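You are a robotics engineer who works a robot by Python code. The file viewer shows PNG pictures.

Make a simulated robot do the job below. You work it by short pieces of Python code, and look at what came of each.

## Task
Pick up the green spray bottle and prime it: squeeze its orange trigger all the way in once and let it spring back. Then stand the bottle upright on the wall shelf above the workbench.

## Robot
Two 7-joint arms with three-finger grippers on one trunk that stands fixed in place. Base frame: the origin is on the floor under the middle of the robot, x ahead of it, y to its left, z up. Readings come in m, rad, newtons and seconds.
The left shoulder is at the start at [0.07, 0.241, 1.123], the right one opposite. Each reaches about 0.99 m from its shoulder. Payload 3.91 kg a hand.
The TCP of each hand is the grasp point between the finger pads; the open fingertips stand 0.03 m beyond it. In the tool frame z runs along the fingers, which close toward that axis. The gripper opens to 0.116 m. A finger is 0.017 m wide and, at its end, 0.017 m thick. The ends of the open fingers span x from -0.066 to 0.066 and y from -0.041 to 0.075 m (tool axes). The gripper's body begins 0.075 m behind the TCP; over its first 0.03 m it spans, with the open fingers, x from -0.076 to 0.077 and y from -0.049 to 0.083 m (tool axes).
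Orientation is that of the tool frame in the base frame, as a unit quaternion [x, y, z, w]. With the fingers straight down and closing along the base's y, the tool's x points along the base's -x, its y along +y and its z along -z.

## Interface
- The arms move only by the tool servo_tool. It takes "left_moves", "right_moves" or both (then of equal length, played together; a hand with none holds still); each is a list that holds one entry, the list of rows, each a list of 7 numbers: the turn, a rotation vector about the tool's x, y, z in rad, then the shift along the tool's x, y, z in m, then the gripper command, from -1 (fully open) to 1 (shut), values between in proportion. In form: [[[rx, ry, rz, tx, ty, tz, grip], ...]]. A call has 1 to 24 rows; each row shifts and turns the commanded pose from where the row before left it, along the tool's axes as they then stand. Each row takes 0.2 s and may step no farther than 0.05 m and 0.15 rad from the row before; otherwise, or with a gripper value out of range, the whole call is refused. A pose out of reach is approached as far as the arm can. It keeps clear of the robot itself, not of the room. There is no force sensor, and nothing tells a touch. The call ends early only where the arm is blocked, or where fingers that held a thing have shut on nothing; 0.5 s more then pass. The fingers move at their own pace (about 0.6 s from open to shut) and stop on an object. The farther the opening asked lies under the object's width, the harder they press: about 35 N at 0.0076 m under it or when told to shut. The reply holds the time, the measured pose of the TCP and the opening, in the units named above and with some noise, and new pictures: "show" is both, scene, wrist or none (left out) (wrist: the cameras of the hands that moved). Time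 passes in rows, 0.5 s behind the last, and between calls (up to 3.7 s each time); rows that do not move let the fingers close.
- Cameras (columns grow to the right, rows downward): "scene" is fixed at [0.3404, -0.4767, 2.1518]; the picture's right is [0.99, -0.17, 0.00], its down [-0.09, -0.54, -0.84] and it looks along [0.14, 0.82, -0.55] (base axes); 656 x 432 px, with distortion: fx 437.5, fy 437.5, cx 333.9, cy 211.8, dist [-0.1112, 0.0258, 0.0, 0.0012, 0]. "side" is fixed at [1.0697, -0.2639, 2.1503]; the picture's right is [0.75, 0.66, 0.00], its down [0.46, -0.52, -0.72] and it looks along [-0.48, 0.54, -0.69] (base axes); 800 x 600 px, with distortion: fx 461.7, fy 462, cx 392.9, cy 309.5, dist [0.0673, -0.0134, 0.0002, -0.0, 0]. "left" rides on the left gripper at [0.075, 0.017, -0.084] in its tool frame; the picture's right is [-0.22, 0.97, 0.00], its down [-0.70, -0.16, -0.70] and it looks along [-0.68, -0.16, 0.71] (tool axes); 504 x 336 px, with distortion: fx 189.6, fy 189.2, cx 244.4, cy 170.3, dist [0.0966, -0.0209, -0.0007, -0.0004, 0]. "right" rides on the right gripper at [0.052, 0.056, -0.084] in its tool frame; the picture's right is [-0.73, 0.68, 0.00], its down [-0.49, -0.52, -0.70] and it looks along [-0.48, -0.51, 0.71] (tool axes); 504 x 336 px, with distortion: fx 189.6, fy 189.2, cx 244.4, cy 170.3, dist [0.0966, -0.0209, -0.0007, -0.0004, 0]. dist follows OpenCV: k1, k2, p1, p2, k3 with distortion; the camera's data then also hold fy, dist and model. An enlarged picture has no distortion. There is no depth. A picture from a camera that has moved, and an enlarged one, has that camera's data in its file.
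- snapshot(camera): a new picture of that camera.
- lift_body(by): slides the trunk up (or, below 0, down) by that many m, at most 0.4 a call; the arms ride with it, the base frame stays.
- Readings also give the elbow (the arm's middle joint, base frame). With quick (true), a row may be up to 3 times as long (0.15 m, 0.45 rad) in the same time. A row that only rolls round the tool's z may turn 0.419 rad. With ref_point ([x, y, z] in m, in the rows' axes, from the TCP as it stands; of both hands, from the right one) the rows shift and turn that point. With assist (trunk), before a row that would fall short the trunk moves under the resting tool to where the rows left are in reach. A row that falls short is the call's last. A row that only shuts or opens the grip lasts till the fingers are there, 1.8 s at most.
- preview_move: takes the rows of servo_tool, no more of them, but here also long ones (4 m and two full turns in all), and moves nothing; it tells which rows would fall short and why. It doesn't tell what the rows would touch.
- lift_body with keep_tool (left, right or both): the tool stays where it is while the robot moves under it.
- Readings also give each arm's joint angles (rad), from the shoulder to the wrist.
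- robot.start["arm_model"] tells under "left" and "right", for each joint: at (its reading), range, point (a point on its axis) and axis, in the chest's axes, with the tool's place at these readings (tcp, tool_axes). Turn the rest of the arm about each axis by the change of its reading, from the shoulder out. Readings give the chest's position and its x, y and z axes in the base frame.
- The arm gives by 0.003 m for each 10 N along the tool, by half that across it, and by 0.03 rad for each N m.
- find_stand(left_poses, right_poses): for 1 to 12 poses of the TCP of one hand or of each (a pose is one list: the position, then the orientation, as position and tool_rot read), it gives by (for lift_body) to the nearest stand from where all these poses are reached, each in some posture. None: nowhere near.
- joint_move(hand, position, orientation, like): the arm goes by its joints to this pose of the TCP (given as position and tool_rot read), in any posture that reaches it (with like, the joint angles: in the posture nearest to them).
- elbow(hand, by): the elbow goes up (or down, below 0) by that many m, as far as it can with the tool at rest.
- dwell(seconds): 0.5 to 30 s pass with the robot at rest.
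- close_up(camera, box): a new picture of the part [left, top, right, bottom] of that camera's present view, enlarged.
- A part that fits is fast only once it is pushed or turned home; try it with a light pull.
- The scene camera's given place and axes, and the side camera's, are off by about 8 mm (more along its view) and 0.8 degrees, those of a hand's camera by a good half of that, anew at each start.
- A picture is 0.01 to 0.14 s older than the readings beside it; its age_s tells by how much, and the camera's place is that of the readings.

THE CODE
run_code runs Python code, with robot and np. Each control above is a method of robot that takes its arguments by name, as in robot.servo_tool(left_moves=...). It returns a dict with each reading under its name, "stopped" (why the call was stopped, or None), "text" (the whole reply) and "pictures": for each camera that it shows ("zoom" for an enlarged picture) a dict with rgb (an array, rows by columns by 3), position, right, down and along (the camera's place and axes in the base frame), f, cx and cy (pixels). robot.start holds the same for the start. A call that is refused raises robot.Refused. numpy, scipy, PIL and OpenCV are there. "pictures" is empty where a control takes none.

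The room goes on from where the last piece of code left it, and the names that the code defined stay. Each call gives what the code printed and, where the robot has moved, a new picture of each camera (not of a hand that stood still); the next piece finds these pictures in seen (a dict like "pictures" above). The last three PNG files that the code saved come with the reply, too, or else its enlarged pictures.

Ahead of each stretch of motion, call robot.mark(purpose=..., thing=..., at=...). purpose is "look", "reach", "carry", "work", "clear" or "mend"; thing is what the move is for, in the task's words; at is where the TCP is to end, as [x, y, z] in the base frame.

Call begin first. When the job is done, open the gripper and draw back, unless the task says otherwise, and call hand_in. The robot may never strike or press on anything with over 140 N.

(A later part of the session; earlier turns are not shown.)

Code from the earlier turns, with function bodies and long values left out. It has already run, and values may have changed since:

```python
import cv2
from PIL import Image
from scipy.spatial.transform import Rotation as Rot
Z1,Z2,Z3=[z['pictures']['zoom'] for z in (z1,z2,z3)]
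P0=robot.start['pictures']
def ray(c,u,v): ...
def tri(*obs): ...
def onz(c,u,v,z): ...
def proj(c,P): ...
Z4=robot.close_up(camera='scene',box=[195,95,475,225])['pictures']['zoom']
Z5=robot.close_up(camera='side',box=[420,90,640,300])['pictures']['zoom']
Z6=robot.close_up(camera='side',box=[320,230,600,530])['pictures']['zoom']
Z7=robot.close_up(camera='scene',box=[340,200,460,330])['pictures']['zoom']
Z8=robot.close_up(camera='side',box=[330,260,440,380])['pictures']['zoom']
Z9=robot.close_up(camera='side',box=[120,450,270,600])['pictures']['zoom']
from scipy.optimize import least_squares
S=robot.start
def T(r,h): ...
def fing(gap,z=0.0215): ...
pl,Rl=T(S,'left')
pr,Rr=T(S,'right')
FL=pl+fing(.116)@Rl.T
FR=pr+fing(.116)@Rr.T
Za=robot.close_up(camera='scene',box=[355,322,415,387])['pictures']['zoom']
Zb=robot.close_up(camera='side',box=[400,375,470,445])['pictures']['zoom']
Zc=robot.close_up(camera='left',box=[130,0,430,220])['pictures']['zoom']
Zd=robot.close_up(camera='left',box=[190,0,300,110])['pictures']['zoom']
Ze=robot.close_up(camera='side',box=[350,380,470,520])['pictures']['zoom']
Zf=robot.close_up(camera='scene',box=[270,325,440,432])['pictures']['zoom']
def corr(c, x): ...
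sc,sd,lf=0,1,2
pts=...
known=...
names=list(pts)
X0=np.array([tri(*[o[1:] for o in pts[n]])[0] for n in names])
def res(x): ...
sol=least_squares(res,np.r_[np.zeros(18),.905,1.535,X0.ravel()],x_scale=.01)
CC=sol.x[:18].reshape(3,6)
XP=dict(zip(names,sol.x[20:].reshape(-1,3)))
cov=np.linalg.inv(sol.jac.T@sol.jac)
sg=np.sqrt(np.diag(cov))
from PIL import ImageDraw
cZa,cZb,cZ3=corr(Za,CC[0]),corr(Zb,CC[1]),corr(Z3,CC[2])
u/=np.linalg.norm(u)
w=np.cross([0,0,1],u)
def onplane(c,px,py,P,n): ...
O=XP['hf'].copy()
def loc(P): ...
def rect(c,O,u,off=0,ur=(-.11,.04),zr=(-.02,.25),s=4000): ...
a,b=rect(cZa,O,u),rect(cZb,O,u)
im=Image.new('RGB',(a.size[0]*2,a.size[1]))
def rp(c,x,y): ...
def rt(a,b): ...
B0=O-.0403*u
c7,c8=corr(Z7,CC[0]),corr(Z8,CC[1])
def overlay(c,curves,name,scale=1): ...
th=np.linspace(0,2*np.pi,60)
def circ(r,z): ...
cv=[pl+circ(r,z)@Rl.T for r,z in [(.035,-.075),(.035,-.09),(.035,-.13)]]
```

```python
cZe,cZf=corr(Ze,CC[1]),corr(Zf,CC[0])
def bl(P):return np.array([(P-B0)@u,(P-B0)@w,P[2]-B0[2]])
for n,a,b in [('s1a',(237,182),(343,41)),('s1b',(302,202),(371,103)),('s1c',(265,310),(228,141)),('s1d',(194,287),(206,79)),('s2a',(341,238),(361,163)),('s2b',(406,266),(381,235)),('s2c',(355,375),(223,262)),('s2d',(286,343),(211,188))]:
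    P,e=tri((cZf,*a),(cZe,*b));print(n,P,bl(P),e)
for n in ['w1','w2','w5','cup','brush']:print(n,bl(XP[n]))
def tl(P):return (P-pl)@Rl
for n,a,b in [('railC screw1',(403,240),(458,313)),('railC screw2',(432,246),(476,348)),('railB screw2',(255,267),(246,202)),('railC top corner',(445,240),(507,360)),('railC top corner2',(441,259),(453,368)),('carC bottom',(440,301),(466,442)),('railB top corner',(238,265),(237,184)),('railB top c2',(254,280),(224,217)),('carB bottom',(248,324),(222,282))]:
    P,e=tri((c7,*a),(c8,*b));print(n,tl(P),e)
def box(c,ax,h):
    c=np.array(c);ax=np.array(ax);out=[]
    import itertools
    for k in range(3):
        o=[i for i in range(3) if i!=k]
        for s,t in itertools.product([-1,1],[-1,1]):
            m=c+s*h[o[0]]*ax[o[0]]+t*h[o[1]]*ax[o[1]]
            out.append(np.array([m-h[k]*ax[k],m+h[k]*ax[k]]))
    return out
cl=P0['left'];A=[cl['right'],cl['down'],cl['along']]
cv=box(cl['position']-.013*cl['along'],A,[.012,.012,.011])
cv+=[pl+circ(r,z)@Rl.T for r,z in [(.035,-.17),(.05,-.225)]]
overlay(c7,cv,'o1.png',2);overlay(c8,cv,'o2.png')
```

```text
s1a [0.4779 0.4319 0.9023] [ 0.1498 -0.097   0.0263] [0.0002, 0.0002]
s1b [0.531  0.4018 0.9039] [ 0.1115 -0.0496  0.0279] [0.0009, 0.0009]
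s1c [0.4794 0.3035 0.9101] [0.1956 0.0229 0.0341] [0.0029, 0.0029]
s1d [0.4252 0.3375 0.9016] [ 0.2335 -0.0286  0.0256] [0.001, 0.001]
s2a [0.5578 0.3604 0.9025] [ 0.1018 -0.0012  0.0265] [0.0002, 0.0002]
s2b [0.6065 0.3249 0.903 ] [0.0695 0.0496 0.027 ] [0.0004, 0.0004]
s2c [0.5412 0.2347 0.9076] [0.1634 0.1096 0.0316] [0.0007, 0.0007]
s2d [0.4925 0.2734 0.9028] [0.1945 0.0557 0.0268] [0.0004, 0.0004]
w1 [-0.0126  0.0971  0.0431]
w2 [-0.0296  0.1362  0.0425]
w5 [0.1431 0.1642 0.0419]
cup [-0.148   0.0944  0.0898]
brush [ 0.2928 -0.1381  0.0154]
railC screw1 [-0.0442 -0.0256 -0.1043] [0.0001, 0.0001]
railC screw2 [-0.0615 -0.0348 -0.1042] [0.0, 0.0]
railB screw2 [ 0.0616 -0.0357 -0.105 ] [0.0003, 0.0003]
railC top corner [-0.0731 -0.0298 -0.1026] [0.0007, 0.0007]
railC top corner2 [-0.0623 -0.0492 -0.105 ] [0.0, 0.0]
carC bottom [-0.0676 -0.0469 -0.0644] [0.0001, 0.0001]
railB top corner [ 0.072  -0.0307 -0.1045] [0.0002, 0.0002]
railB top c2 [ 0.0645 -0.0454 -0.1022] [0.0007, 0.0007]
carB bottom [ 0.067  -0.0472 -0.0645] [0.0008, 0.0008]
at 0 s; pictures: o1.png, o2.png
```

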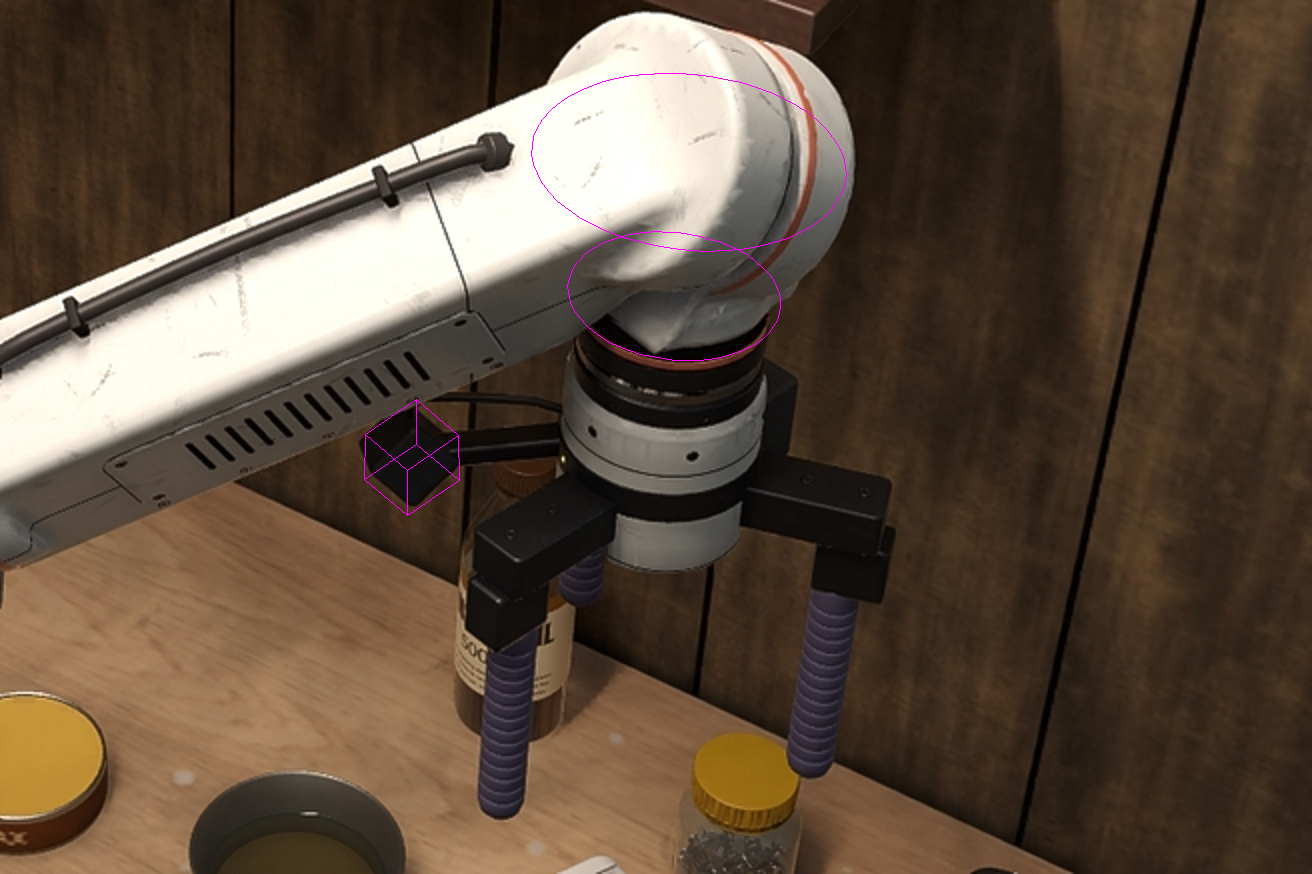

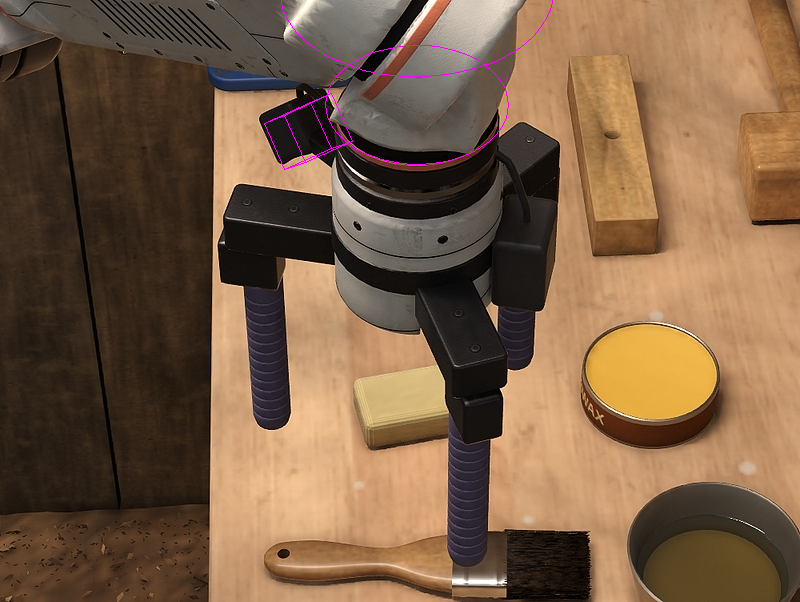

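```python
c4,c5=corr(Z4,CC[0]),corr(Z5,CC[1])
es=XP['sh_ff']-XP['sh_nf'];es[2]=0;es/=np.linalg.norm(es);en=np.array([es[1],-es[0],0]);SH=XP['sh_nf'].copy();print(es,en,SH)
def rect2(c,O,e1,e2,r1,r2,s,step=.05):
    a=np.arange(r1[1],r1[0],-1/s);b=np.arange(r2[1],r2[0],-1/s)
    U,V=np.meshgrid(a,b);P=O+U[...,None]*e1+V[...,None]*e2
    m=proj(c,P.reshape(-1,3)).reshape(U.shape+(2,)).astype(np.float32)
    im=Image.fromarray(cv2.remap(c['rgb'],m[...,0],m[...,1],cv2.INTER_CUBIC));d=ImageDraw.Draw(im,'RGBA')
    for k in np.arange(np.ceil(r1[0]/step),r1[1]/step):
        x=(r1[1]-k*step)*s;d.line([x,0,x,im.size[1]],fill=(255,255,255,80));d.text((x+2,2),str(round(k*step*100)))
    for k in np.arange(np.ceil(r2[0]/step),r2[1]/step):
        y=(r2[1]-k*step)*s;d.line([0,y,im.size[0],y],fill=(255,255,255,80));d.text((2,y+1),str(round(k*step*100)))
    return im
def stack(ims,name,horiz=True):
    a=np.concatenate([np.array(i) for i in ims],1 if horiz else 0);Image.fromarray(a).save(name)
stack([rect2(c,SH,es,en,(-.03,.93),(-.03,.27),1400) for c in (c4,c5)],'shelf.png',False)
```

```text
[-0.7071  0.7071  0.    ] [0.7071 0.7071 0.    ] [0.746  0.465  1.5288]
at 0 s; pictures: shelf.png
```

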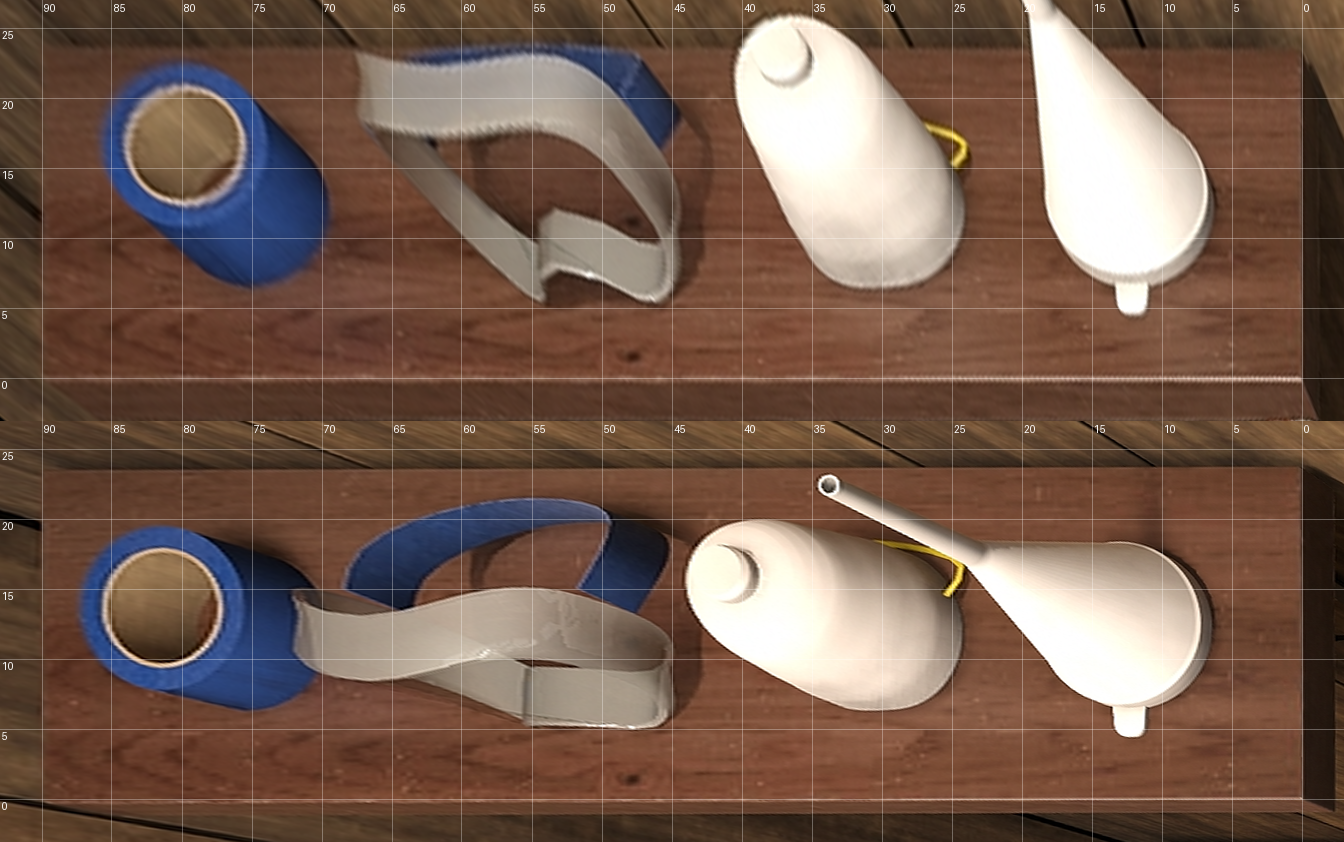

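```python
AM=S['arm_model']
CH=np.array(S['chest position']);CA=np.array(S['chest axes']).T
def rod(a,t):
    K=np.array([[0,-a[2],a[1]],[a[2],0,-a[0]],[-a[1],a[0],0]]);return np.eye(3)+np.sin(t)*K+(1-np.cos(t))*K@K
def fk(h,q,dz=0,full=False):
    m=AM[h];R=CA.copy();t=CH+[0,0,dz];pts=[];axs=[]
    for i in range(7):
        a=np.array(m['axis'][i]);a=a/np.linalg.norm(a);p=np.array(m['point'][i])
        pts.append(R@p+t);axs.append(R@a)
        Ri=rod(a,q[i]-m['at'][i]);t=t+R@(p-Ri@p);R=R@Ri
    P=R@np.array(m['tcp'])+t;RR=R@np.array(m['tool_axes']).T
    return (P,RR,np.array(pts),np.array(axs)) if full else (P,RR)
print(fk('left',S['left_joint angles'],full=True)[:3])
def ik(h,P,R,q0,dz=0,elb=None,n=80):
    q=np.array(q0,float);rg=np.array(AM[h]['range'])
    for it in range(n):
        p,r,pts,axs=fk(h,q,dz,True)
        e=np.r_[P-p,.3*Rot.from_matrix(R@r.T).as_rotvec()]
        J=np.r_[np.cross(axs,p-pts).T,.3*axs.T]
        Ji=J.T@np.linalg.inv(J@J.T+1e-4*np.eye(6));dq=Ji@e
        if elb is not None and it<n-10:
            Je=np.cross(axs,pts[3]-pts).T;Je[:,3:]=0
            N=np.linalg.svd(J)[2][-1];dq+=N*(N@Je.T@(elb-pts[3]))*3
        elif np.linalg.norm(e)<1e-5:break
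        dq*=min(1,.3/np.abs(dq).max());q=np.clip(q+dq,rg[:,0],rg[:,1])
    return q,np.linalg.norm(e),pts[3]
def frame(az,tilt,roll):
    # tool z at azimuth az, tilted down by tilt; tool x up when roll=0 (degrees)
    az,tilt,roll=np.radians([az,tilt,roll])
    z=np.array([np.cos(az)*np.cos(tilt),np.sin(az)*np.cos(tilt),-np.sin(tilt)])
    x=np.array([np.cos(az)*np.sin(tilt),np.sin(az)*np.sin(tilt),np.cos(tilt)])
    return np.stack([x,np.cross(z,x),z],1)@rod([0,0,1],roll)
def sols(h,P,R,dz=0,N=60,seed=0):
    rng=np.random.default_rng(seed);rg=np.array(AM[h]['range']);out=[]
    for k in range(N):
        q,e,el=ik(h,P,R,rng.uniform(rg[:,0],rg[:,1]),dz)
        if e<1e-3: out.append((el[2],el,q,np.min(np.minimum(q-rg[:,0],rg[:,1]-q))))
    out.sort(key=lambda a:a[0])
    for o in out:
        if o[3]>.1:print(o[1].round(2),o[2].round(2),round(o[3],2))
Rg=frame(21.55,12,7);Pg=B0+.006*u-.011*w+[0,0,.093];print(Pg,Rg)
sols('left',Pg,Rg)
print('place');Pp=SH+.219*es+.057*en+[0,0,.093];Rp=frame(45,12,7)
sols('left',Pp,Rp)
```

```text
(array([0.6088, 0.2414, 1.4059]), array([[-1.    ,  0.002 ,  0.0041],
       [ 0.002 ,  1.    , -0.0002],
       [-0.0041, -0.0002, -1.    ]]), array([[0.0701, 0.1664, 1.1248],
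       [0.0701, 0.2423, 1.1248],
       [0.1207, 0.2496, 1.2233],
       [0.2674, 0.2607, 1.4391],
       [0.3675, 0.2586, 1.5203],
       [0.6079, 0.2415, 1.631 ],
       [0.6081, 0.2414, 1.576 ]]))
[0.6433 0.4047 0.969 ] [[ 0.2367  0.341   0.9098]
 [-0.0376 -0.9325  0.3593]
 [ 0.9709 -0.1192 -0.2079]]
[0.15 0.59 1.03] [ 0.53  1.29  2.39  2.23 -0.51  1.44  0.96] 0.17
[0.17 0.6  1.07] [ 1.    1.36  1.88  2.23 -0.49  1.45  1.1 ] 0.28
[0.17 0.6  1.1 ] [ 1.32  1.37  1.54  2.23 -0.48  1.46  1.16] 0.28
[0.18 0.6  1.13] [ 1.76  1.34  1.06  2.23 -0.47  1.47  1.26] 0.28
[0.19 0.59 1.15] [ 1.97  1.3   0.82  2.23 -0.45  1.47  1.32] 0.28
[0.2  0.59 1.17] [ 2.11  1.26  0.67  2.23 -0.44  1.47  1.38] 0.28
[0.21 0.57 1.21] [ 2.31  1.15  0.43  2.23 -0.42  1.47  1.51] 0.28
[0.22 0.56 1.24] [ 2.38  1.06  0.32  2.23 -2.69 -1.47 -0.69] 0.17
[0.27 0.47 1.34] [ 2.5   0.66  0.05  2.23 -0.31  1.44  2.04] 0.28
[0.28 0.46 1.35] [ 2.5   0.63  0.04  2.23 -2.63 -1.43 -0.25] 0.24
[0.28 0.44 1.36] [ 2.5   0.56  0.01  2.23 -0.29  1.43  2.14] 0.28
[0.29 0.44 1.36] [ 2.5   0.55  0.    2.23 -2.62 -1.42 -0.18] 0.24
[0.34 0.2  1.37] [ 2.4  -0.14 -0.29  2.23 -2.59 -1.29  0.49] 0.27
[0.34 0.22 1.38] [ 2.41 -0.08 -0.27  2.23 -2.59 -1.3   0.44] 0.27
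[0.34 0.22 1.38] [ 2.42 -0.07 -0.26  2.23 -0.18  1.31  2.84] 0.16
[0.34 0.25 1.38] [ 2.43 -0.01 -0.23  2.23 -0.19  1.32  2.77] 0.23
place
[0.3  0.46 1.32] [-0.93  2.46 -0.82  0.78 -2.36 -1.73 -2.47] 0.11
[0.3  0.46 1.32] [ 2.22  0.69  2.3   0.78 -0.26  1.73 -0.38] 0.27
[0.29 0.47 1.33] [ 2.27  0.72  2.15  0.78 -0.14  1.71 -0.33] 0.42
[0.27 0.47 1.34] [ 2.36  0.75  1.92  0.78  0.04  1.67 -0.25] 0.61
[0.26 0.48 1.35] [ 2.43  0.77  1.75  0.78  0.17  1.63 -0.19] 0.54
[0.24 0.48 1.36] [ 2.51  0.77  1.55  0.78 -1.89 -1.58 -2.33] 0.46
[0.24 0.48 1.36] [-0.6   2.37 -1.67  0.78  0.38  1.56 -0.1 ] 0.19
[0.35 0.29 1.37] [ 2.24  0.06 -2.24  0.78 -1.71  1.32 -0.76] 0.33
[0.21 0.47 1.39] [ 2.71  0.73  1.06  0.78 -1.61 -1.43 -2.3 ] 0.26
[0.2  0.46 1.4 ] [2.77 0.7  0.88 0.78 0.87 1.37 0.06] 0.2
[0.19 0.46 1.4 ] [2.8  0.68 0.79 0.78 0.94 1.34 0.08] 0.17
[0.3  0.26 1.42] [ 2.49 -0.03 -1.6   0.78 -2.27  1.02 -0.63] 0.37
[0.2  0.32 1.47] [ 2.86  0.17 -0.56  0.78 -0.1  -0.82 -2.76] 0.1
at 0 s; pictures: none, as the robot has not moved
```

```python
from scipy.spatial.transform import Slerp
qs=np.array(S['left_joint angles'])
Ppre=Pg+.095*u+[0,0,.03]
for qq in ([2.5,.63,.04,2.23,-2.63,-1.43,-.25],[2.31,1.15,.43,2.23,-.42,1.47,1.51]):
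    qg,e,el=ik('left',Ppre,Rg,qq);print(qg,e,el)
    for t in np.linspace(0,1,11):
        p,r,pts_,_=fk('left',qs+(qg-qs)*t,0,True);print(round(t,1),p.round(3),r[:,2].round(2),r[:,0].round(2),pts_[3].round(2))
print(Rot.from_matrix(Rg@Rl.T).as_rotvec())
def rows_from(p0,R0,poses,grips):
    rows=[]
    for (p,R),g in zip(poses,grips):
        rows.append([*map(float,Rot.from_matrix(R0.T@R).as_rotvec()),*map(float,R0.T@(p-p0)),float(g)]);p0,R0=p,R
    return rows
sl=Slerp([0,1],Rot.from_matrix([Rl,Rg]))
poses=[(pl+(Ppre-pl)*t,sl(t).as_matrix()) for t in np.linspace(0,1,23)[1:]]
q=qs
for p,R in poses:
    q,e,el=ik('left',p,R,q);print(q.round(2),round(e,4),el.round(2),R[:,2].round(2))
r=robot.preview_move(left_moves=[rows_from(pl,Rl,poses,[-1]*22)]);print(r)
```

```text
[ 2.6773  0.6696 -0.0094  2.5133 -2.5145 -1.63   -0.2327] 0.004182153583356671 [0.229  0.4722 1.3696]
0.0 [0.609 0.241 1.406] [ 0. -0. -1.] [-1.  0. -0.] [0.27 0.26 1.44]
0.1 [0.607 0.321 1.348] [-0.13  0.21 -0.97] [-0.99 -0.05  0.12] [0.27 0.28 1.44]
0.2 [0.594 0.397 1.298] [-0.25  0.42 -0.87] [-0.97 -0.07  0.25] [0.26 0.31 1.43]
0.3 [0.578 0.463 1.26 ] [-0.33  0.62 -0.71] [-0.92 -0.05  0.39] [0.26 0.33 1.43]
0.4 [0.566 0.517 1.229] [-0.34  0.79 -0.52] [-0.84 -0.    0.54] [0.26 0.35 1.43]
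0.5 [0.563 0.554 1.2  ] [-0.24  0.91 -0.32] [-0.72  0.06  0.69] [0.26 0.37 1.42]
0.6 [0.57  0.571 1.169] [-0.05  0.98 -0.17] [-0.54  0.11  0.83] [0.25 0.39 1.41]
0.7 [0.582 0.562 1.131] [ 0.2   0.98 -0.08] [-0.33  0.14  0.93] [0.25 0.41 1.4 ]
0.8 [0.59  0.525 1.086] [ 0.49  0.87 -0.07] [-0.1   0.13  0.99] [0.24 0.43 1.39]
0.9 [0.585 0.46  1.039] [ 0.74  0.66 -0.12] [0.1  0.07 0.99] [0.24 0.45 1.38]
1.0 [0.557 0.372 1.001] [ 0.91  0.36 -0.2 ] [ 0.23 -0.04  0.97] [0.23 0.47 1.37]
[ 2.5107  1.3006  0.3026  2.5133 -0.5062  1.6922  1.2883] 0.004300951120222512 [0.1589 0.5964 1.1938]
0.0 [0.609 0.241 1.406] [ 0. -0. -1.] [-1.  0. -0.] [0.27 0.26 1.44]
0.1 [0.645 0.243 1.339] [ 0.02 -0.28 -0.96] [-0.95 -0.3   0.07] [0.27 0.31 1.43]
0.2 [0.687 0.251 1.274] [ 0.13 -0.46 -0.88] [-0.82 -0.55  0.17] [0.27 0.35 1.42]
0.3 [0.724 0.266 1.209] [ 0.3  -0.55 -0.78] [-0.62 -0.73  0.28] [0.27 0.39 1.4 ]
0.4 [0.75  0.286 1.146] [ 0.48 -0.54 -0.69] [-0.4  -0.84  0.38] [0.26 0.43 1.38]
0.5 [0.76  0.305 1.09 ] [ 0.65 -0.47 -0.6 ] [-0.19 -0.86  0.47] [0.25 0.47 1.36]
0.6 [0.753 0.322 1.046] [ 0.79 -0.35 -0.5 ] [-0.   -0.82  0.57] [0.24 0.5  1.33]
0.7 [0.729 0.335 1.019] [ 0.9  -0.2  -0.39] [ 0.14 -0.72  0.68] [0.22 0.53 1.3 ]
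0.8 [0.688 0.347 1.006] [ 0.96 -0.02 -0.29] [ 0.23 -0.55  0.8 ] [0.2  0.56 1.26]
0.9 [0.63  0.36  1.002] [ 0.96  0.17 -0.22] [ 0.26 -0.32  0.91] [0.18 0.58 1.23]
1.0 [0.557 0.373 0.999] [ 0.91  0.37 -0.21] [ 0.24 -0.04  0.97] [0.16 0.6  1.19]
[ 1.8049  0.4611 -2.2822]
[ 2.69  0.06  0.19  0.79  0.77 -2.52  0.97] 0.0 [0.26 0.26 1.44] [-0.02  0.08 -1.  ]
[ 2.73  0.06  0.2   0.9   0.61 -2.41  0.79] 0.0 [0.25 0.26 1.45] [-0.02  0.17 -0.99]
[ 2.76  0.06  0.22  1.01  0.45 -2.3   0.63] 0.0 [0.24 0.26 1.46] [-0.02  0.25 -0.97]
[ 2.78  0.07  0.25  1.11  0.29 -2.2   0.5 ] 0.0 [0.23 0.26 1.46] [-0.01  0.33 -0.94]
[ 2.81  0.09  0.29  1.22  0.14 -2.11  0.4 ] 0.0 [0.22 0.26 1.46] [ 0.01  0.41 -0.91]
[ 2.83  0.1   0.32  1.33 -0.01 -2.02  0.31] 0.0 [0.21 0.27 1.47] [ 0.03  0.48 -0.88]
[ 2.85  0.13  0.35  1.43 -0.15 -1.95  0.24] 0.0 [0.21 0.28 1.47] [ 0.07  0.54 -0.84]
[ 2.86  0.15  0.37  1.54 -0.29 -1.88  0.18] 0.0 [0.2  0.29 1.47] [ 0.11  0.6  -0.79]
[ 2.87  0.18  0.4   1.64 -0.43 -1.81  0.13] 0.0 [0.2  0.3  1.47] [ 0.16  0.65 -0.74]
[ 2.88  0.2   0.41  1.74 -0.56 -1.76  0.09] 0.0 [0.19 0.3  1.47] [ 0.21  0.69 -0.69]
[ 2.88  0.23  0.42  1.84 -0.7  -1.71  0.06] 0.0 [0.19 0.31 1.47] [ 0.27  0.72 -0.64]
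[ 2.88  0.26  0.43  1.94 -0.84 -1.67  0.04] 0.0 [0.19 0.32 1.47] [ 0.34  0.74 -0.59]
[ 2.87  0.28  0.42  2.03 -0.98 -1.63  0.02] 0.0 [0.19 0.33 1.46] [ 0.4   0.75 -0.53]
[ 2.87  0.31  0.41  2.12 -1.12 -1.6   0.01] 0.0 [0.2  0.34 1.46] [ 0.47  0.74 -0.48]
[ 2.85  0.34  0.39  2.2  -1.27 -1.58  0.01] 0.0 [0.2  0.35 1.46] [ 0.53  0.73 -0.43]
[ 2.84  0.36  0.36  2.28 -1.43 -1.57  0.01] 0.0 [0.2  0.36 1.45] [ 0.6   0.7  -0.38]
[ 2.82  0.39  0.32  2.35 -1.59 -1.57  0.  ] 0.0 [0.21 0.37 1.44] [ 0.66  0.67 -0.34]
[ 2.79  0.41  0.27  2.4  -1.76 -1.58 -0.  ] 0.0 [0.22 0.38 1.44] [ 0.72  0.62 -0.3 ]
[ 2.76  0.44  0.2   2.45 -1.93 -1.59 -0.01] 0.0 [0.22 0.39 1.43] [ 0.78  0.57 -0.27]
[ 2.73  0.47  0.13  2.49 -2.12 -1.6  -0.03] 0.0 [0.23 0.41 1.42] [ 0.83  0.5  -0.24]
[ 2.7   0.49  0.04  2.51 -2.31 -1.6  -0.06] 0.0 [0.24 0.41 1.41] [ 0.87  0.43 -0.22]
[ 2.67  0.5  -0.05  2.51 -2.5  -1.6  -0.08] 0.0042 [0.25 0.42 1.4 ] [ 0.91  0.36 -0.21]
{'stopped': None, 'text': 'left hand would fall short: row 22 (row 22: joint 4 at its end (1 is at the shoulder); short by 0.02 m and 0.14 rad; the last pose is in reach with the trunk moved by 0.05 m; with assist the robot looks for a place from which the rows are in reach)', 'left hand would fall short': 'row 22 (row 22: joint 4 at its end (1 is at the shoulder); short by 0.02 m and 0.14 rad; the last pose is in reach with the trunk moved by 0.05 m; with assist the robot looks for a place from which the rows are in reach)', 'pictures': {}}
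at 0 s; pictures: scene, side
```

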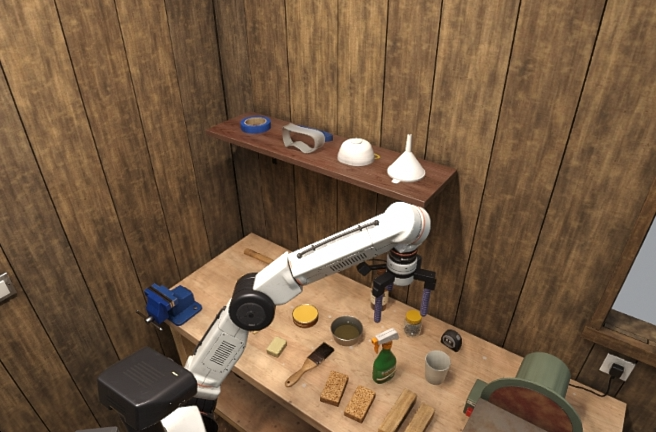

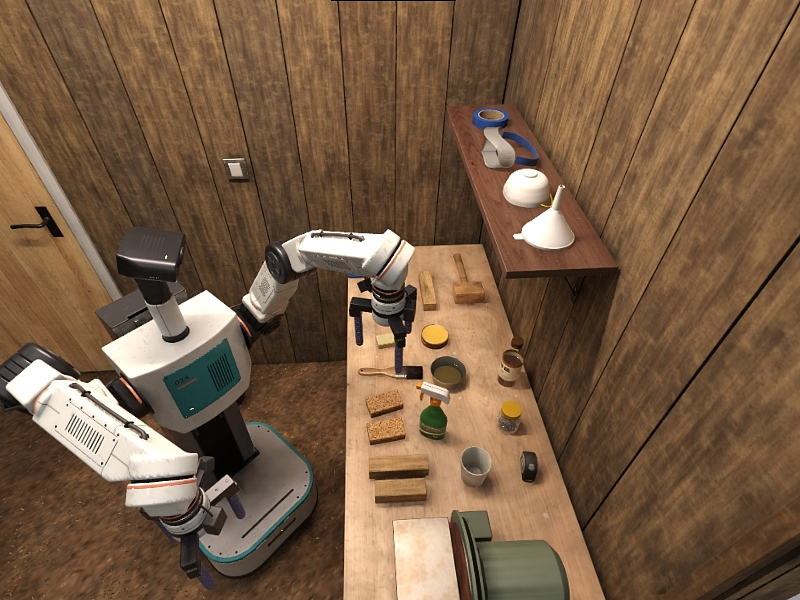

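```python
from scipy.spatial import cKDTree
from scipy.interpolate import CubicSpline, PchipInterpolator
def boxpts(c,ax,h,d=.003):
    g=[np.linspace(-k,k,max(2,int(2*k/d)+1)) for k in h];G=np.stack(np.meshgrid(*g),-1).reshape(-1,3)
    G=G[(np.abs(np.abs(G)-h)<1e-9).any(1)];return np.array(c)+G@np.array(ax)
def cylpts(c,r,z0,z1,d=.003,cap=False):
    out=[];n=max(8,int(2*np.pi*r/d));t=np.linspace(0,2*np.pi,n,endpoint=False)
    ring=lambda r,z:np.stack([c[0]+r*np.cos(t),c[1]+r*np.sin(t),0*t+z],1)
    for z in np.linspace(z0,z1,max(2,int((z1-z0)/d))):out.append(ring(r,z))
    for a in np.linspace(0,np.pi/2,6):out.append(ring(r*np.cos(a),z1+(r*np.sin(a) if cap else 0)))
    return np.vstack(out)
CAMT={}
for h,(p,R) in (('left',(pl,Rl)),('right',(pr,Rr))):
    c=P0[h];CAMT[h]=(np.array({'left':[.075,.017,-.084],'right':[.052,.056,-.084]}[h]),np.array([c['right'],c['down'],c['along']])@R)
def gparts(h,gap):
    r=gap/2+.0085;D={}
    for n,a in zip('ABC',np.radians([90,-30,210])):
        e=np.array([np.cos(a),np.sin(a),0]);ax=[e,[-e[1],e[0],0],[0,0,1]]
        D['f'+n]=cylpts(r*e,.0085,-.064,.0215,.002,True)
        D['r'+n]=np.vstack([boxpts(.055*e+[0,0,-.0945],ax,[.024,.011,.0095]),boxpts((r+.004)*e+[0,0,-.0745],ax,[.012,.0095,.0105])])
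    D['palm']=cylpts([0,0],.035,-.17,-.075,.004)
    D['box']=boxpts([-.044,0,-.115],np.eye(3),[.012,.015,.025])
    cp,A=CAMT[h];D['cam']=boxpts(cp-.013*A[2],A,[.012,.012,.013])
    D['wrist']=cylpts([0,0],.065,-.28,-.18,.008)
    return D
ZS=[0,.08,.10,.12,.14,.147,.1636,.1637,.182,.1821,.195]
AS=[.0415,.0412,.037,.028,.017,.0137,.0137,.0168,.0168,.011,.011]
BS=[.0255,.0255,.0237,.020,.015,.0137,.0137,.0168,.0168,.011,.011]
def section(z,n=100):
    t=np.linspace(0,2*np.pi,n);e=2/np.interp(z,[.08,.147],[2.8,2])
    return np.stack([np.interp(z,ZS,AS)*np.sign(np.cos(t))*np.abs(np.cos(t))**e,np.interp(z,ZS,BS)*np.sign(np.sin(t))*np.abs(np.sin(t))**e,0*t+z],1)
HEAD=np.array([(.044,.204),(.044,.225),(.041,.227),(-.024,.2235),(-.032,.214),(-.039,.187),(-.034,.183),(-.018,.194),(.015,.195),(.044,.204)])
NOZ=np.array([(.044,.208),(.057,.208),(.057,.224),(.044,.224),(.044,.208)])
TRG=np.array([(.031,.204),(.0335,.1946),(.0387,.1786),(.038,.157),(.043,.157),(.046,.179),(.0425,.195),(.040,.204)])
def poly(Pn,hw,d=.002):
    out=[]
    for a,b in zip(Pn[:-1],Pn[1:]):
        for t in np.linspace(0,1,max(2,int(np.linalg.norm(b-a)/d))):
            q=a+(b-a)*t
            out+=[[q[0],y,q[1]] for y in np.linspace(-hw,hw,int(2*hw/d)+1)]
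    return np.array(out)
BP={'body':np.vstack([section(z) for z in np.arange(0,.195,.002)]),'head':np.vstack([poly(HEAD,.012),poly(NOZ,.008)]),'trig':poly(TRG,.006)}
RB0=np.stack([u,w,[0,0,1]],1)
def bcurves(p,R):
    cv=[section(z) for z in (.002,.068,.1637,.182)]
    for Pn,hw in ((HEAD,.012),(NOZ,.008),(TRG,.006)):
        for s in (-1,1):cv.append(np.stack([Pn[:,0],0*Pn[:,0]+s*hw,Pn[:,1]],1))
    return [p+c@R.T for c in cv]
def quad(Q,z):
    Q=np.array(Q);a,b=np.meshgrid(np.linspace(0,1,30),np.linspace(0,1,50));a=a.reshape(-1,1);b=b.reshape(-1,1)
    P=Q[0]*(1-a)*(1-b)+Q[1]*a*(1-b)+Q[2]*a*b+Q[3]*(1-a)*b;return np.c_[P,0*a+z]
ENV={'sand':np.vstack([quad([(.478,.432),(.531,.402),(.479,.305),(.425,.3375)],.904),quad([(.558,.36),(.6065,.325),(.541,.236),(.4925,.273)],.904)]),
'wood':quad([(.70,.311),(.7305,.281),(.6105,.1605),(.58,.191)],.919),
'bench':boxpts([.55,.55,.875],[es,en,[0,0,1]],[.7,.31,.001],.008),
'shelf':boxpts(SH+.45*es+.118*en-[0,0,.011],[es,en,[0,0,1]],[.45,.118,.011],.005)}
def revolve(s,n,prof):
    prof=np.array(prof);return np.vstack([SH+s*es+n*en+circ(np.interp(z,prof[:,0],prof[:,1]),z) for z in np.arange(0,prof[-1,0],.002)])
ENV['funnel']=revolve(.12,.119,[(0,.055),(.008,.054),(.075,.009),(.127,.005)])
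ENV['mask']=revolve(.30,.119,[(0,.058),(.02,.056),(.04,.049),(.055,.035),(.061,.015)])
ET={k:cKDTree(v) for k,v in ENV.items()}
BT={k:cKDTree(v) for k,v in BP.items()}
def clear(h,p,R,gap,bp=None,n=3):
    out=[]
    for k,v in gparts(h,gap).items():
        W=p+v@R.T
        for e,t in ET.items():out.append((round(float(t.query(W,distance_upper_bound=.15)[0].min()),4),k,e))
        if bp is not None:
            for e,t in BT.items():out.append((round(float(t.query((W-bp[0])@bp[1],distance_upper_bound=.15)[0].min()),4),k,e))
    return sorted(out)[:n]
def solve_grasp(hh,tilt,u0):
    def f(x):
        R=frame(21.55,tilt,x[0]*100);p=B0+u0*u+x[1]*w+[0,0,hh];o=[]
        for i in range(3):
            L=np.array([fing(x[2],z)[i] for z in np.linspace(-.04,.0215,60)])
            o.append(BT['body'].query((p+L@R.T-B0)@RB0)[0].min()-.0085)
        return o
    s=least_squares(f,[0,-.011,.085],diff_step=None,x_scale=[.1,.01,.01]);return s.x,s.fun
for hh in (.085,.093,.1):
    x,f=solve_grasp(hh,12,.004);print(hh,x,f)
    print(clear('left',B0+.004*u+x[1]*w+[0,0,hh],frame(21.55,12,x[0]*100),.105,(B0,RB0),9))
```

```text
0.085 [ 0.0471 -0.0092  0.0698] [0. 0. 0.]
[(0.0079, 'rC', 'sand'), (0.01, 'fC', 'body'), (0.0113, 'fB', 'body'), (0.015, 'cam', 'trig'), (0.0165, 'cam', 'head'), (0.0176, 'fA', 'body'), (0.0199, 'box', 'sand'), (0.0217, 'fB', 'trig'), (0.0228, 'rB', 'trig')]
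0.093 [ 0.0635 -0.0088  0.0679] [0. 0. 0.]
[(0.011, 'fC', 'body'), (0.0111, 'fB', 'body'), (0.0126, 'cam', 'head'), (0.016, 'rC', 'sand'), (0.0168, 'cam', 'trig'), (0.0182, 'fA', 'body'), (0.0188, 'fB', 'trig'), (0.0198, 'rB', 'trig'), (0.0277, 'box', 'sand')]
0.1 [ 0.0779 -0.0084  0.0663] [0. 0. 0.]
[(0.0077, 'fB', 'body'), (0.0094, 'cam', 'head'), (0.0119, 'fC', 'body'), (0.017, 'fB', 'trig'), (0.0178, 'rB', 'trig'), (0.0187, 'cam', 'trig'), (0.0189, 'fA', 'body'), (0.0237, 'rC', 'sand'), (0.0252, 'rB', 'head')]
at 0 s; pictures: none, as the robot has not moved
```

```python
Rg=frame(21.55,11,6);Pg=B0+.006*u-.009*w+[0,0,.094]
Ppre=Pg+.07*u-.004*w+[0,0,.05]
def prof(n,a=2,b=2):
    v=np.ones(n)
    for i in range(a):v[i]=(i+1)/(a+1)
    for i in range(b):v[-1-i]=(i+1)/(b+1)
    return np.cumsum(v)/v.sum()
def bez(Ps,t):
    Ps=[np.array(p,float) for p in Ps]
    while len(Ps)>1:Ps=[a+(b-a)*t for a,b in zip(Ps[:-1],Ps[1:])]
    return Ps[0]
sl=Slerp([0,1],Rot.from_matrix([Rl,Rg]))
tr=np.r_[np.minimum(prof(22),1),1,1];tp=prof(24,3,3)
poses1=[(bez([pl,[.595,.33,1.29],Ppre+[-.008,0,.12],Ppre],a),sl(b).as_matrix()) for a,b in zip(tp,tr)]
q=qs
for p,R in poses1:
    q,e,el=ik('left',p,R,q);print(p.round(3),q.round(2),round(e,4),clear('left',p,R,.116,(B0,RB0),2))
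rows1=rows_from(pl,Rl,poses1,[-1]*24)
print(np.linalg.norm(np.array(rows1)[:,:3],axis=1).max(),np.linalg.norm(np.array(rows1)[:,3:6],axis=1).max())
print(robot.preview_move(left_moves=[rows1])['text'])
# whole job for the left hand
Rsq=frame(3,11,6);Psq=np.array([.63,.26,1.15])
Rp=frame(45,11,6);Pp=SH+.217*es+.057*en+[0,0,.094]
allp=poses1[1::2]+[(Pg,Rg),(Pg+[0,0,.1],Rg),(Psq,Rsq),(np.array([.56,.45,1.45]),frame(30,11,6)),(Pp-.14*en+[0,0,.04],Rp),(Pp+[0,0,.02],Rp),(Pp,Rp)]
print(robot.preview_move(left_moves=[rows_from(pl,Rl,allp,[-1]*len(allp))])['text'])
for p,R in allp[12:]:
    q,e,el=ik('left',p,R,q);print(p.round(3),q.round(2),round(e,4),el.round(2))
```

```text
[0.612 0.244 1.396] [ 2.66  0.06  0.19  0.7   0.9  -2.63  1.12] 0.0 [(inf, 'box', 'bench'), (inf, 'box', 'body')]
[0.611 0.25  1.388] [ 2.68  0.06  0.19  0.75  0.8  -2.58  0.99] 0.0 [(inf, 'box', 'bench'), (inf, 'box', 'body')]
[0.609 0.259 1.376] [ 2.7   0.06  0.21  0.83  0.64 -2.49  0.81] 0.0 [(inf, 'box', 'bench'), (inf, 'box', 'body')]
[0.606 0.271 1.359] [ 2.74  0.07  0.24  0.96  0.44 -2.37  0.63] 0.0 [(inf, 'box', 'bench'), (inf, 'box', 'body')]
[0.604 0.282 1.342] [ 2.78  0.1   0.28  1.08  0.25 -2.25  0.48] 0.0 [(inf, 'box', 'bench'), (inf, 'box', 'body')]
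[0.601 0.293 1.325] [ 2.81  0.13  0.31  1.2   0.07 -2.15  0.36] 0.0 [(inf, 'box', 'bench'), (inf, 'box', 'body')]
[0.598 0.303 1.307] [ 2.83  0.16  0.35  1.33 -0.1  -2.06  0.27] 0.0 [(inf, 'box', 'bench'), (inf, 'box', 'body')]
[0.595 0.312 1.289] [ 2.86  0.2   0.38  1.45 -0.27 -1.98  0.19] 0.0 [(inf, 'box', 'bench'), (inf, 'box', 'body')]
[0.593 0.321 1.27 ] [ 2.87  0.24  0.41  1.57 -0.42 -1.91  0.13] 0.0 [(0.1314, 'fC', 'head'), (inf, 'box', 'bench')]
[0.59  0.329 1.251] [ 2.88  0.29  0.43  1.68 -0.58 -1.85  0.08] 0.0 [(0.1069, 'fC', 'head'), (0.1291, 'fC', 'trig')]
[0.588 0.337 1.233] [ 2.89  0.33  0.44  1.8  -0.73 -1.8   0.04] 0.0 [(0.0827, 'fC', 'head'), (0.1058, 'fC', 'trig')]
[0.585 0.344 1.214] [ 2.9   0.37  0.44  1.91 -0.89 -1.76  0.  ] 0.0 [(0.0601, 'fC', 'head'), (0.0841, 'fC', 'trig')]
[0.583 0.351 1.195] [ 2.89  0.42  0.44  2.01 -1.04 -1.73 -0.03] 0.0 [(0.0403, 'fC', 'head'), (0.0649, 'fC', 'trig')]
[0.581 0.357 1.176] [ 2.89  0.47  0.43  2.11 -1.2  -1.7  -0.05] 0.0 [(0.0272, 'fC', 'head'), (0.05, 'fC', 'trig')]
[0.58  0.362 1.157] [ 2.88  0.51  0.4   2.2  -1.36 -1.69 -0.08] 0.0 [(0.0244, 'fC', 'head'), (0.0416, 'fC', 'trig')]
[0.578 0.367 1.138] [ 2.87  0.56  0.37  2.28 -1.53 -1.67 -0.12] 0.0 [(0.0258, 'fC', 'head'), (0.0356, 'fC', 'trig')]
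[0.577 0.371 1.119] [ 2.86  0.61  0.32  2.35 -1.71 -1.66 -0.17] 0.0 [(0.0334, 'fC', 'trig'), (0.0357, 'fA', 'head')]
[0.577 0.374 1.101] [ 2.84  0.67  0.26  2.4  -1.9  -1.65 -0.22] 0.0 [(0.0292, 'fA', 'head'), (0.0365, 'fC', 'trig')]
[0.576 0.377 1.082] [ 2.83  0.71  0.18  2.44 -2.09 -1.61 -0.3 ] 0.0 [(0.031, 'fA', 'head'), (0.0372, 'fA', 'trig')]
[0.576 0.379 1.064] [ 2.83  0.75  0.1   2.47 -2.3  -1.56 -0.38] 0.0 [(0.0299, 'fB', 'head'), (0.038, 'fA', 'head')]
[0.576 0.38  1.046] [ 2.81  0.77  0.03  2.48 -2.45 -1.53 -0.41] 0.0 [(0.0222, 'fB', 'head'), (0.0341, 'fB', 'trig')]
[0.577 0.381 1.033] [ 2.78  0.77  0.01  2.48 -2.53 -1.52 -0.41] 0.0 [(0.0197, 'fB', 'head'), (0.027, 'fB', 'trig')]
[0.577 0.381 1.024] [ 2.75  0.78  0.01  2.47 -2.54 -1.54 -0.4 ] 0.0 [(0.0196, 'fB', 'head'), (0.0259, 'fB', 'trig')]
[0.577 0.381 1.02 ] [ 2.73  0.78  0.02  2.47 -2.55 -1.55 -0.39] 0.0 [(0.0199, 'fB', 'head'), (0.0257, 'fB', 'trig')]
0.14669866677999957 0.020695135941952617
every row is in reach
every row is in reach
[0.644 0.403 0.97 ] [ 2.47  0.77  0.12  2.23 -2.65 -1.48 -0.36] 0.0 [0.26 0.5  1.31]
[0.644 0.403 1.07 ] [ 2.78  0.72  0.05  2.28 -2.53 -1.28 -0.54] 0.0 [0.2  0.49 1.37]
[0.63 0.26 1.15] [ 2.94  0.61  0.22  2.37 -2.53 -1.01 -0.67] 0.0 [0.16 0.45 1.42]
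[0.56 0.45 1.45] [ 2.97 -0.3  -0.42  2.21 -0.08 -0.18 -3.  ] 0.3978 [0.16 0.14 1.47]
[0.534 0.56  1.663] [ 2.97 -0.23 -0.93  1.13  0.5  -0.83 -3.  ] 0.0238 [0.15 0.18 1.48]
[0.633 0.659 1.643] [ 2.72  0.09 -0.95  0.66  0.5  -0.88 -2.95] 0.0 [0.24 0.3  1.45]
[0.633 0.659 1.623] [ 2.75  0.04 -0.94  0.8   0.49 -0.78 -3.  ] 0.0 [0.23 0.28 1.46]
at 0 s; pictures: scene, side
```

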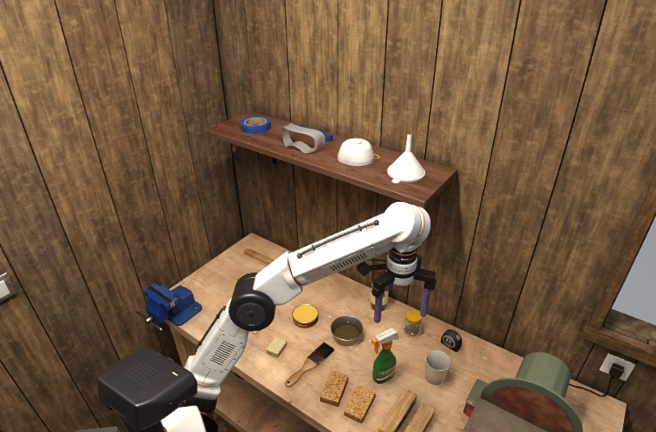

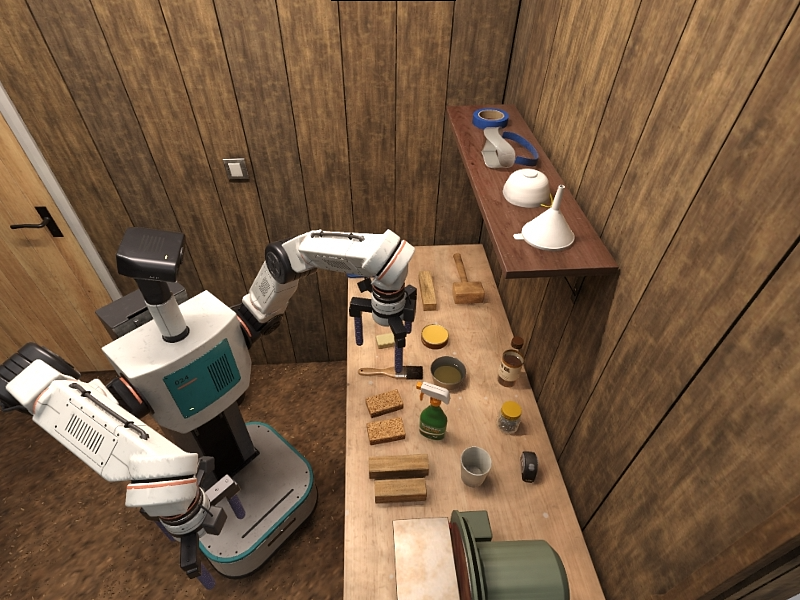

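```python
print(robot.preview_move(left_moves=[[[0,0,0,-.15,0,0,-1]]])['text'])
print(robot.preview_move(left_moves=[[[0,0,1.5,-.15,0,0,-1]]])['text'])
print(robot.preview_move(left_moves=[[[0,0,1.5,0,0,0,-1],[0,0,0,-.15,0,0,-1]]])['text'])
Ppre=Pg+.068*u-.006*w+[0,0,.05]
tp=prof(24,4,2)
poses1=[(bez([pl,[.57,.31,1.29],Ppre+[-.02,-.005,.12],Ppre],a),sl(b).as_matrix()) for a,b in zip(tp,tr)]
q=qs
for p,R in poses1:
    q,e,el=ik('left',p,R,q)
    if p[2]<1.24:print(p.round(3),q.round(2),round(e,4),clear('left',p,R,.116,(B0,RB0),2))
rows1=rows_from(pl,Rl,poses1,[-1]*24)
print(robot.preview_move(left_moves=[rows1])['text'])
```

```text
left hand would fall short: row 1 (row 1: joint 6 at its end (1 is at the shoulder); short by 0.13 m and 0.0 rad; no clear posture reaches the last pose from here; with assist the robot looks for a place from which the rows are in reach)
left hand would fall short: row 1 (row 1: joint 6 at its end (1 is at the shoulder); short by 0.13 m and 1.292 rad; no clear posture reaches the last pose from here; with assist the robot looks for a place from which the rows are in reach)
left hand would fall short: row 2 (row 2: joint 6 at its end (1 is at the shoulder); short by 0.029 m and 0.017 rad; the last pose is in reach with the trunk moved by 0.1 m; with assist the robot looks for a place from which the rows are in reach)
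[0.573 0.332 1.223] [ 2.91  0.38  0.48  1.92 -0.84 -1.82  0.04] 0.0 [(0.0782, 'fC', 'head'), (0.1026, 'fC', 'trig')]
[0.571 0.34  1.204] [ 2.91  0.43  0.48  2.03 -1.   -1.79  0.  ] 0.0 [(0.0588, 'fC', 'head'), (0.0835, 'fC', 'trig')]
[0.57  0.347 1.185] [ 2.9   0.49  0.47  2.12 -1.15 -1.77 -0.03] 0.0 [(0.0439, 'fC', 'head'), (0.0675, 'fC', 'trig')]
[0.569 0.354 1.166] [ 2.89  0.54  0.45  2.21 -1.32 -1.76 -0.07] 0.0 [(0.0372, 'fC', 'head'), (0.0565, 'fC', 'trig')]
[0.569 0.36  1.147] [ 2.88  0.6   0.41  2.29 -1.49 -1.75 -0.12] 0.0 [(0.0341, 'fC', 'head'), (0.0486, 'fC', 'trig')]
[0.569 0.365 1.129] [ 2.86  0.66  0.37  2.36 -1.67 -1.73 -0.18] 0.0 [(0.037, 'fC', 'head'), (0.0421, 'fC', 'trig')]
[0.57 0.37 1.11] [ 2.85  0.73  0.3   2.42 -1.86 -1.71 -0.26] 0.0 [(0.0327, 'fA', 'head'), (0.0417, 'fC', 'trig')]
[0.571 0.374 1.091] [ 2.85  0.79  0.22  2.46 -2.07 -1.66 -0.36] 0.0 [(0.0318, 'fA', 'head'), (0.04, 'fA', 'trig')]
[0.572 0.378 1.073] [ 2.85  0.84  0.13  2.48 -2.28 -1.59 -0.46] 0.0 [(0.035, 'fA', 'head'), (0.0351, 'fB', 'head')]
[0.574 0.38  1.055] [ 2.84  0.86  0.05  2.49 -2.44 -1.54 -0.51] 0.0 [(0.0248, 'fB', 'head'), (0.039, 'fA', 'trig')]
[0.576 0.382 1.037] [ 2.8   0.87  0.02  2.48 -2.53 -1.52 -0.51] 0.0 [(0.0215, 'fB', 'head'), (0.0301, 'fB', 'trig')]
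[0.578 0.383 1.026] [ 2.75  0.88  0.03  2.47 -2.55 -1.55 -0.49] 0.0 [(0.0216, 'fB', 'head'), (0.0278, 'fB', 'trig')]
[0.579 0.383 1.02 ] [ 2.73  0.88  0.04  2.46 -2.56 -1.56 -0.48] 0.0 [(0.0218, 'fB', 'head'), (0.0276, 'fB', 'trig')]
every row is in reach
at 0 s; pictures: scene, side
```

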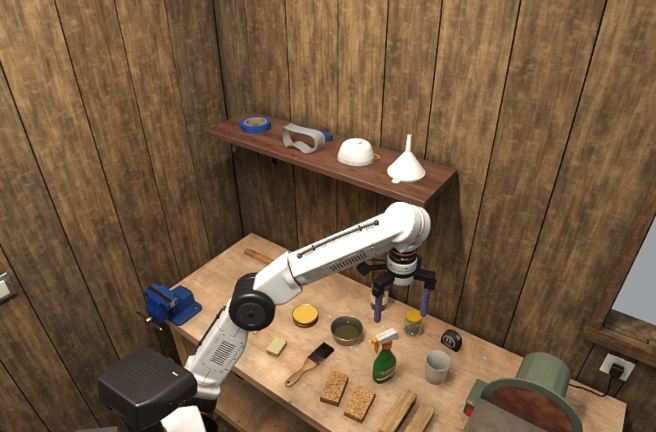

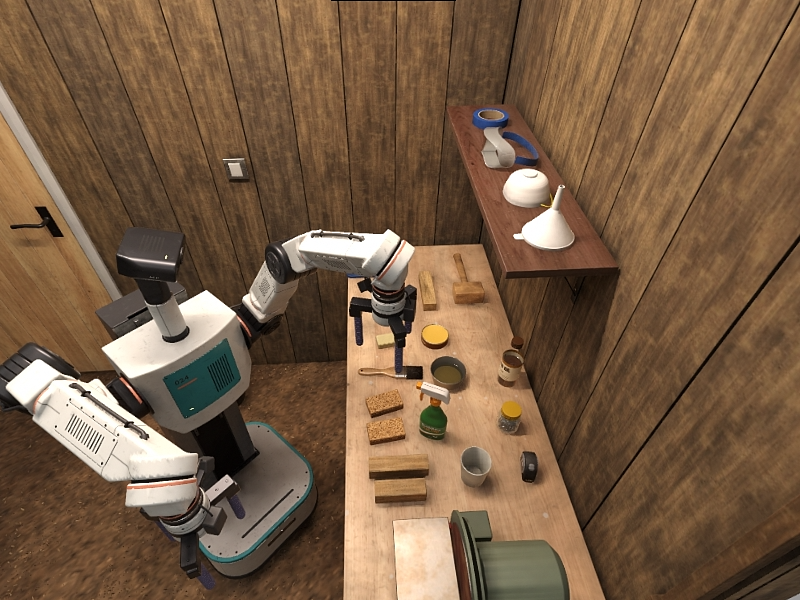

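```python
CMD={'left':(pl,Rl),'right':(pr,Rr)}
def report(r):
    print(r['text'])
    for h in CMD:
        if h+'_position' in r:
            p,R=T(r,h);print(h,'err',p-CMD[h][0],Rot.from_matrix(R@CMD[h][1].T).as_rotvec())
robot.mark(purpose='reach',thing='green spray bottle',at=Pg.tolist())
r1=robot.servo_tool(left_moves=[rows1]);CMD['left']=poses1[-1];report(r1)
```

```text
t: 6.0
left_position: [0.5792, 0.3818, 1.0207]
left_tool_rot: [0.764, 0.107, 0.618, -0.151]
left_finger_gap: 0.1161
left_joint angles: [2.71, 1.162, 0.147, 2.473, -2.585, -1.592, -0.742]
left_elbow: [0.1635, 0.5784, 1.2464]
right_position: [0.6125, -0.2393, 1.282]
right_tool_rot: [-0.001, 1.0, 0.0, -0.001]
right_finger_gap: 0.116
right_joint angles: [2.794, 0.155, 0.222, 1.203, 0.435, -1.984, 0.801]
right_elbow: [0.225, -0.2917, 1.4576]
left joints allow a turn about the tool's z of: [3.142, -4.014]
trunk travel left (down, up): [-0.66, 0.18]
chest position: [0.004, 0.0006, 1.1225]
chest axes: [[1.0, 0.0, -0.0032], [0.0, 1.0, -0.0009], [0.0032, 0.0009, 1.0]]
left err [ 0.0006 -0.0016  0.0007] [-0.0037 -0.0019  0.0035]
right err [-0.0013  0.0021  0.0016] [-0.     0.002 -0.   ]
at 6 s; pictures: scene, left, side
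```

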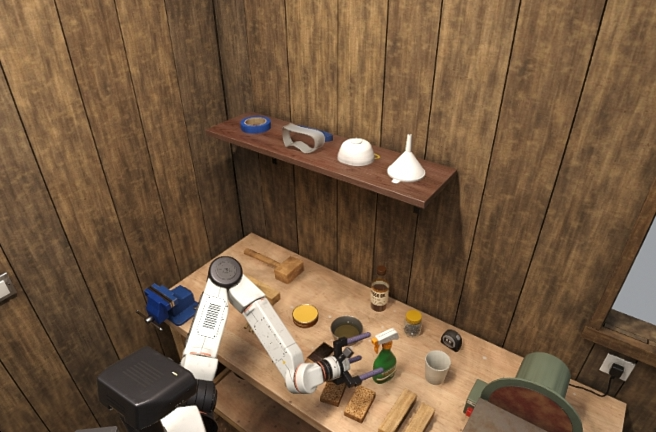

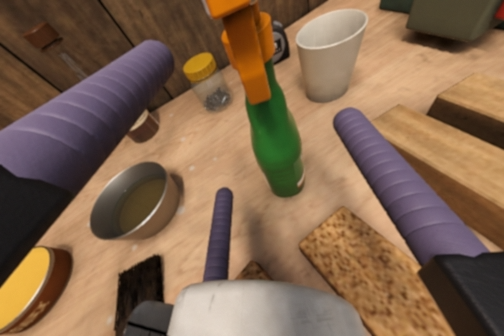

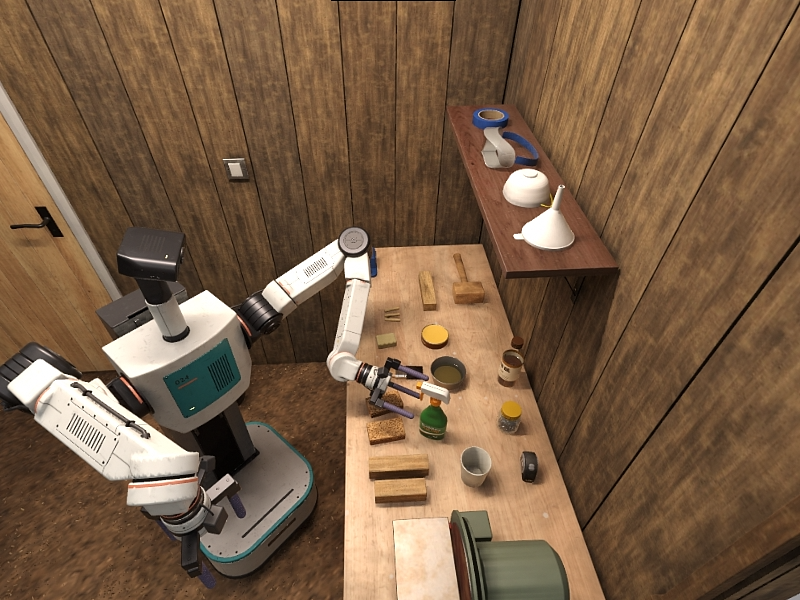

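```python
seen1=dict(seen)
p1,R1=T(r1,'left')
def fcurves(p,R,gap):
    cv=[]
    for f in fing(gap):
        cv.append(p+np.array([[f[0],f[1],-.064],[f[0],f[1],.03]])@R.T)
        cv.append(p+(circ(.0085,0)+f)@R.T)
    return cv
cv=bcurves(B0,RB0)+fcurves(p1,R1,.116)
Y1=robot.close_up(camera='left',box=[170,0,370,210])['pictures']['zoom']
Y2=robot.close_up(camera='side',box=[380,365,470,445])['pictures']['zoom']
Y3=robot.close_up(camera='scene',box=[335,318,420,390])['pictures']['zoom']
overlay(corr(Y1,CC[2]),cv+[B0+section(z)@RB0.T for z in (.09,.11,.13)],'o1.png',3)
overlay(corr(Y2,CC[1]),cv,'o2.png')
overlay(corr(Y3,CC[0]),cv,'o3.png')
```

```text
at 6 s; pictures: o1.png, o2.png, o3.png
```

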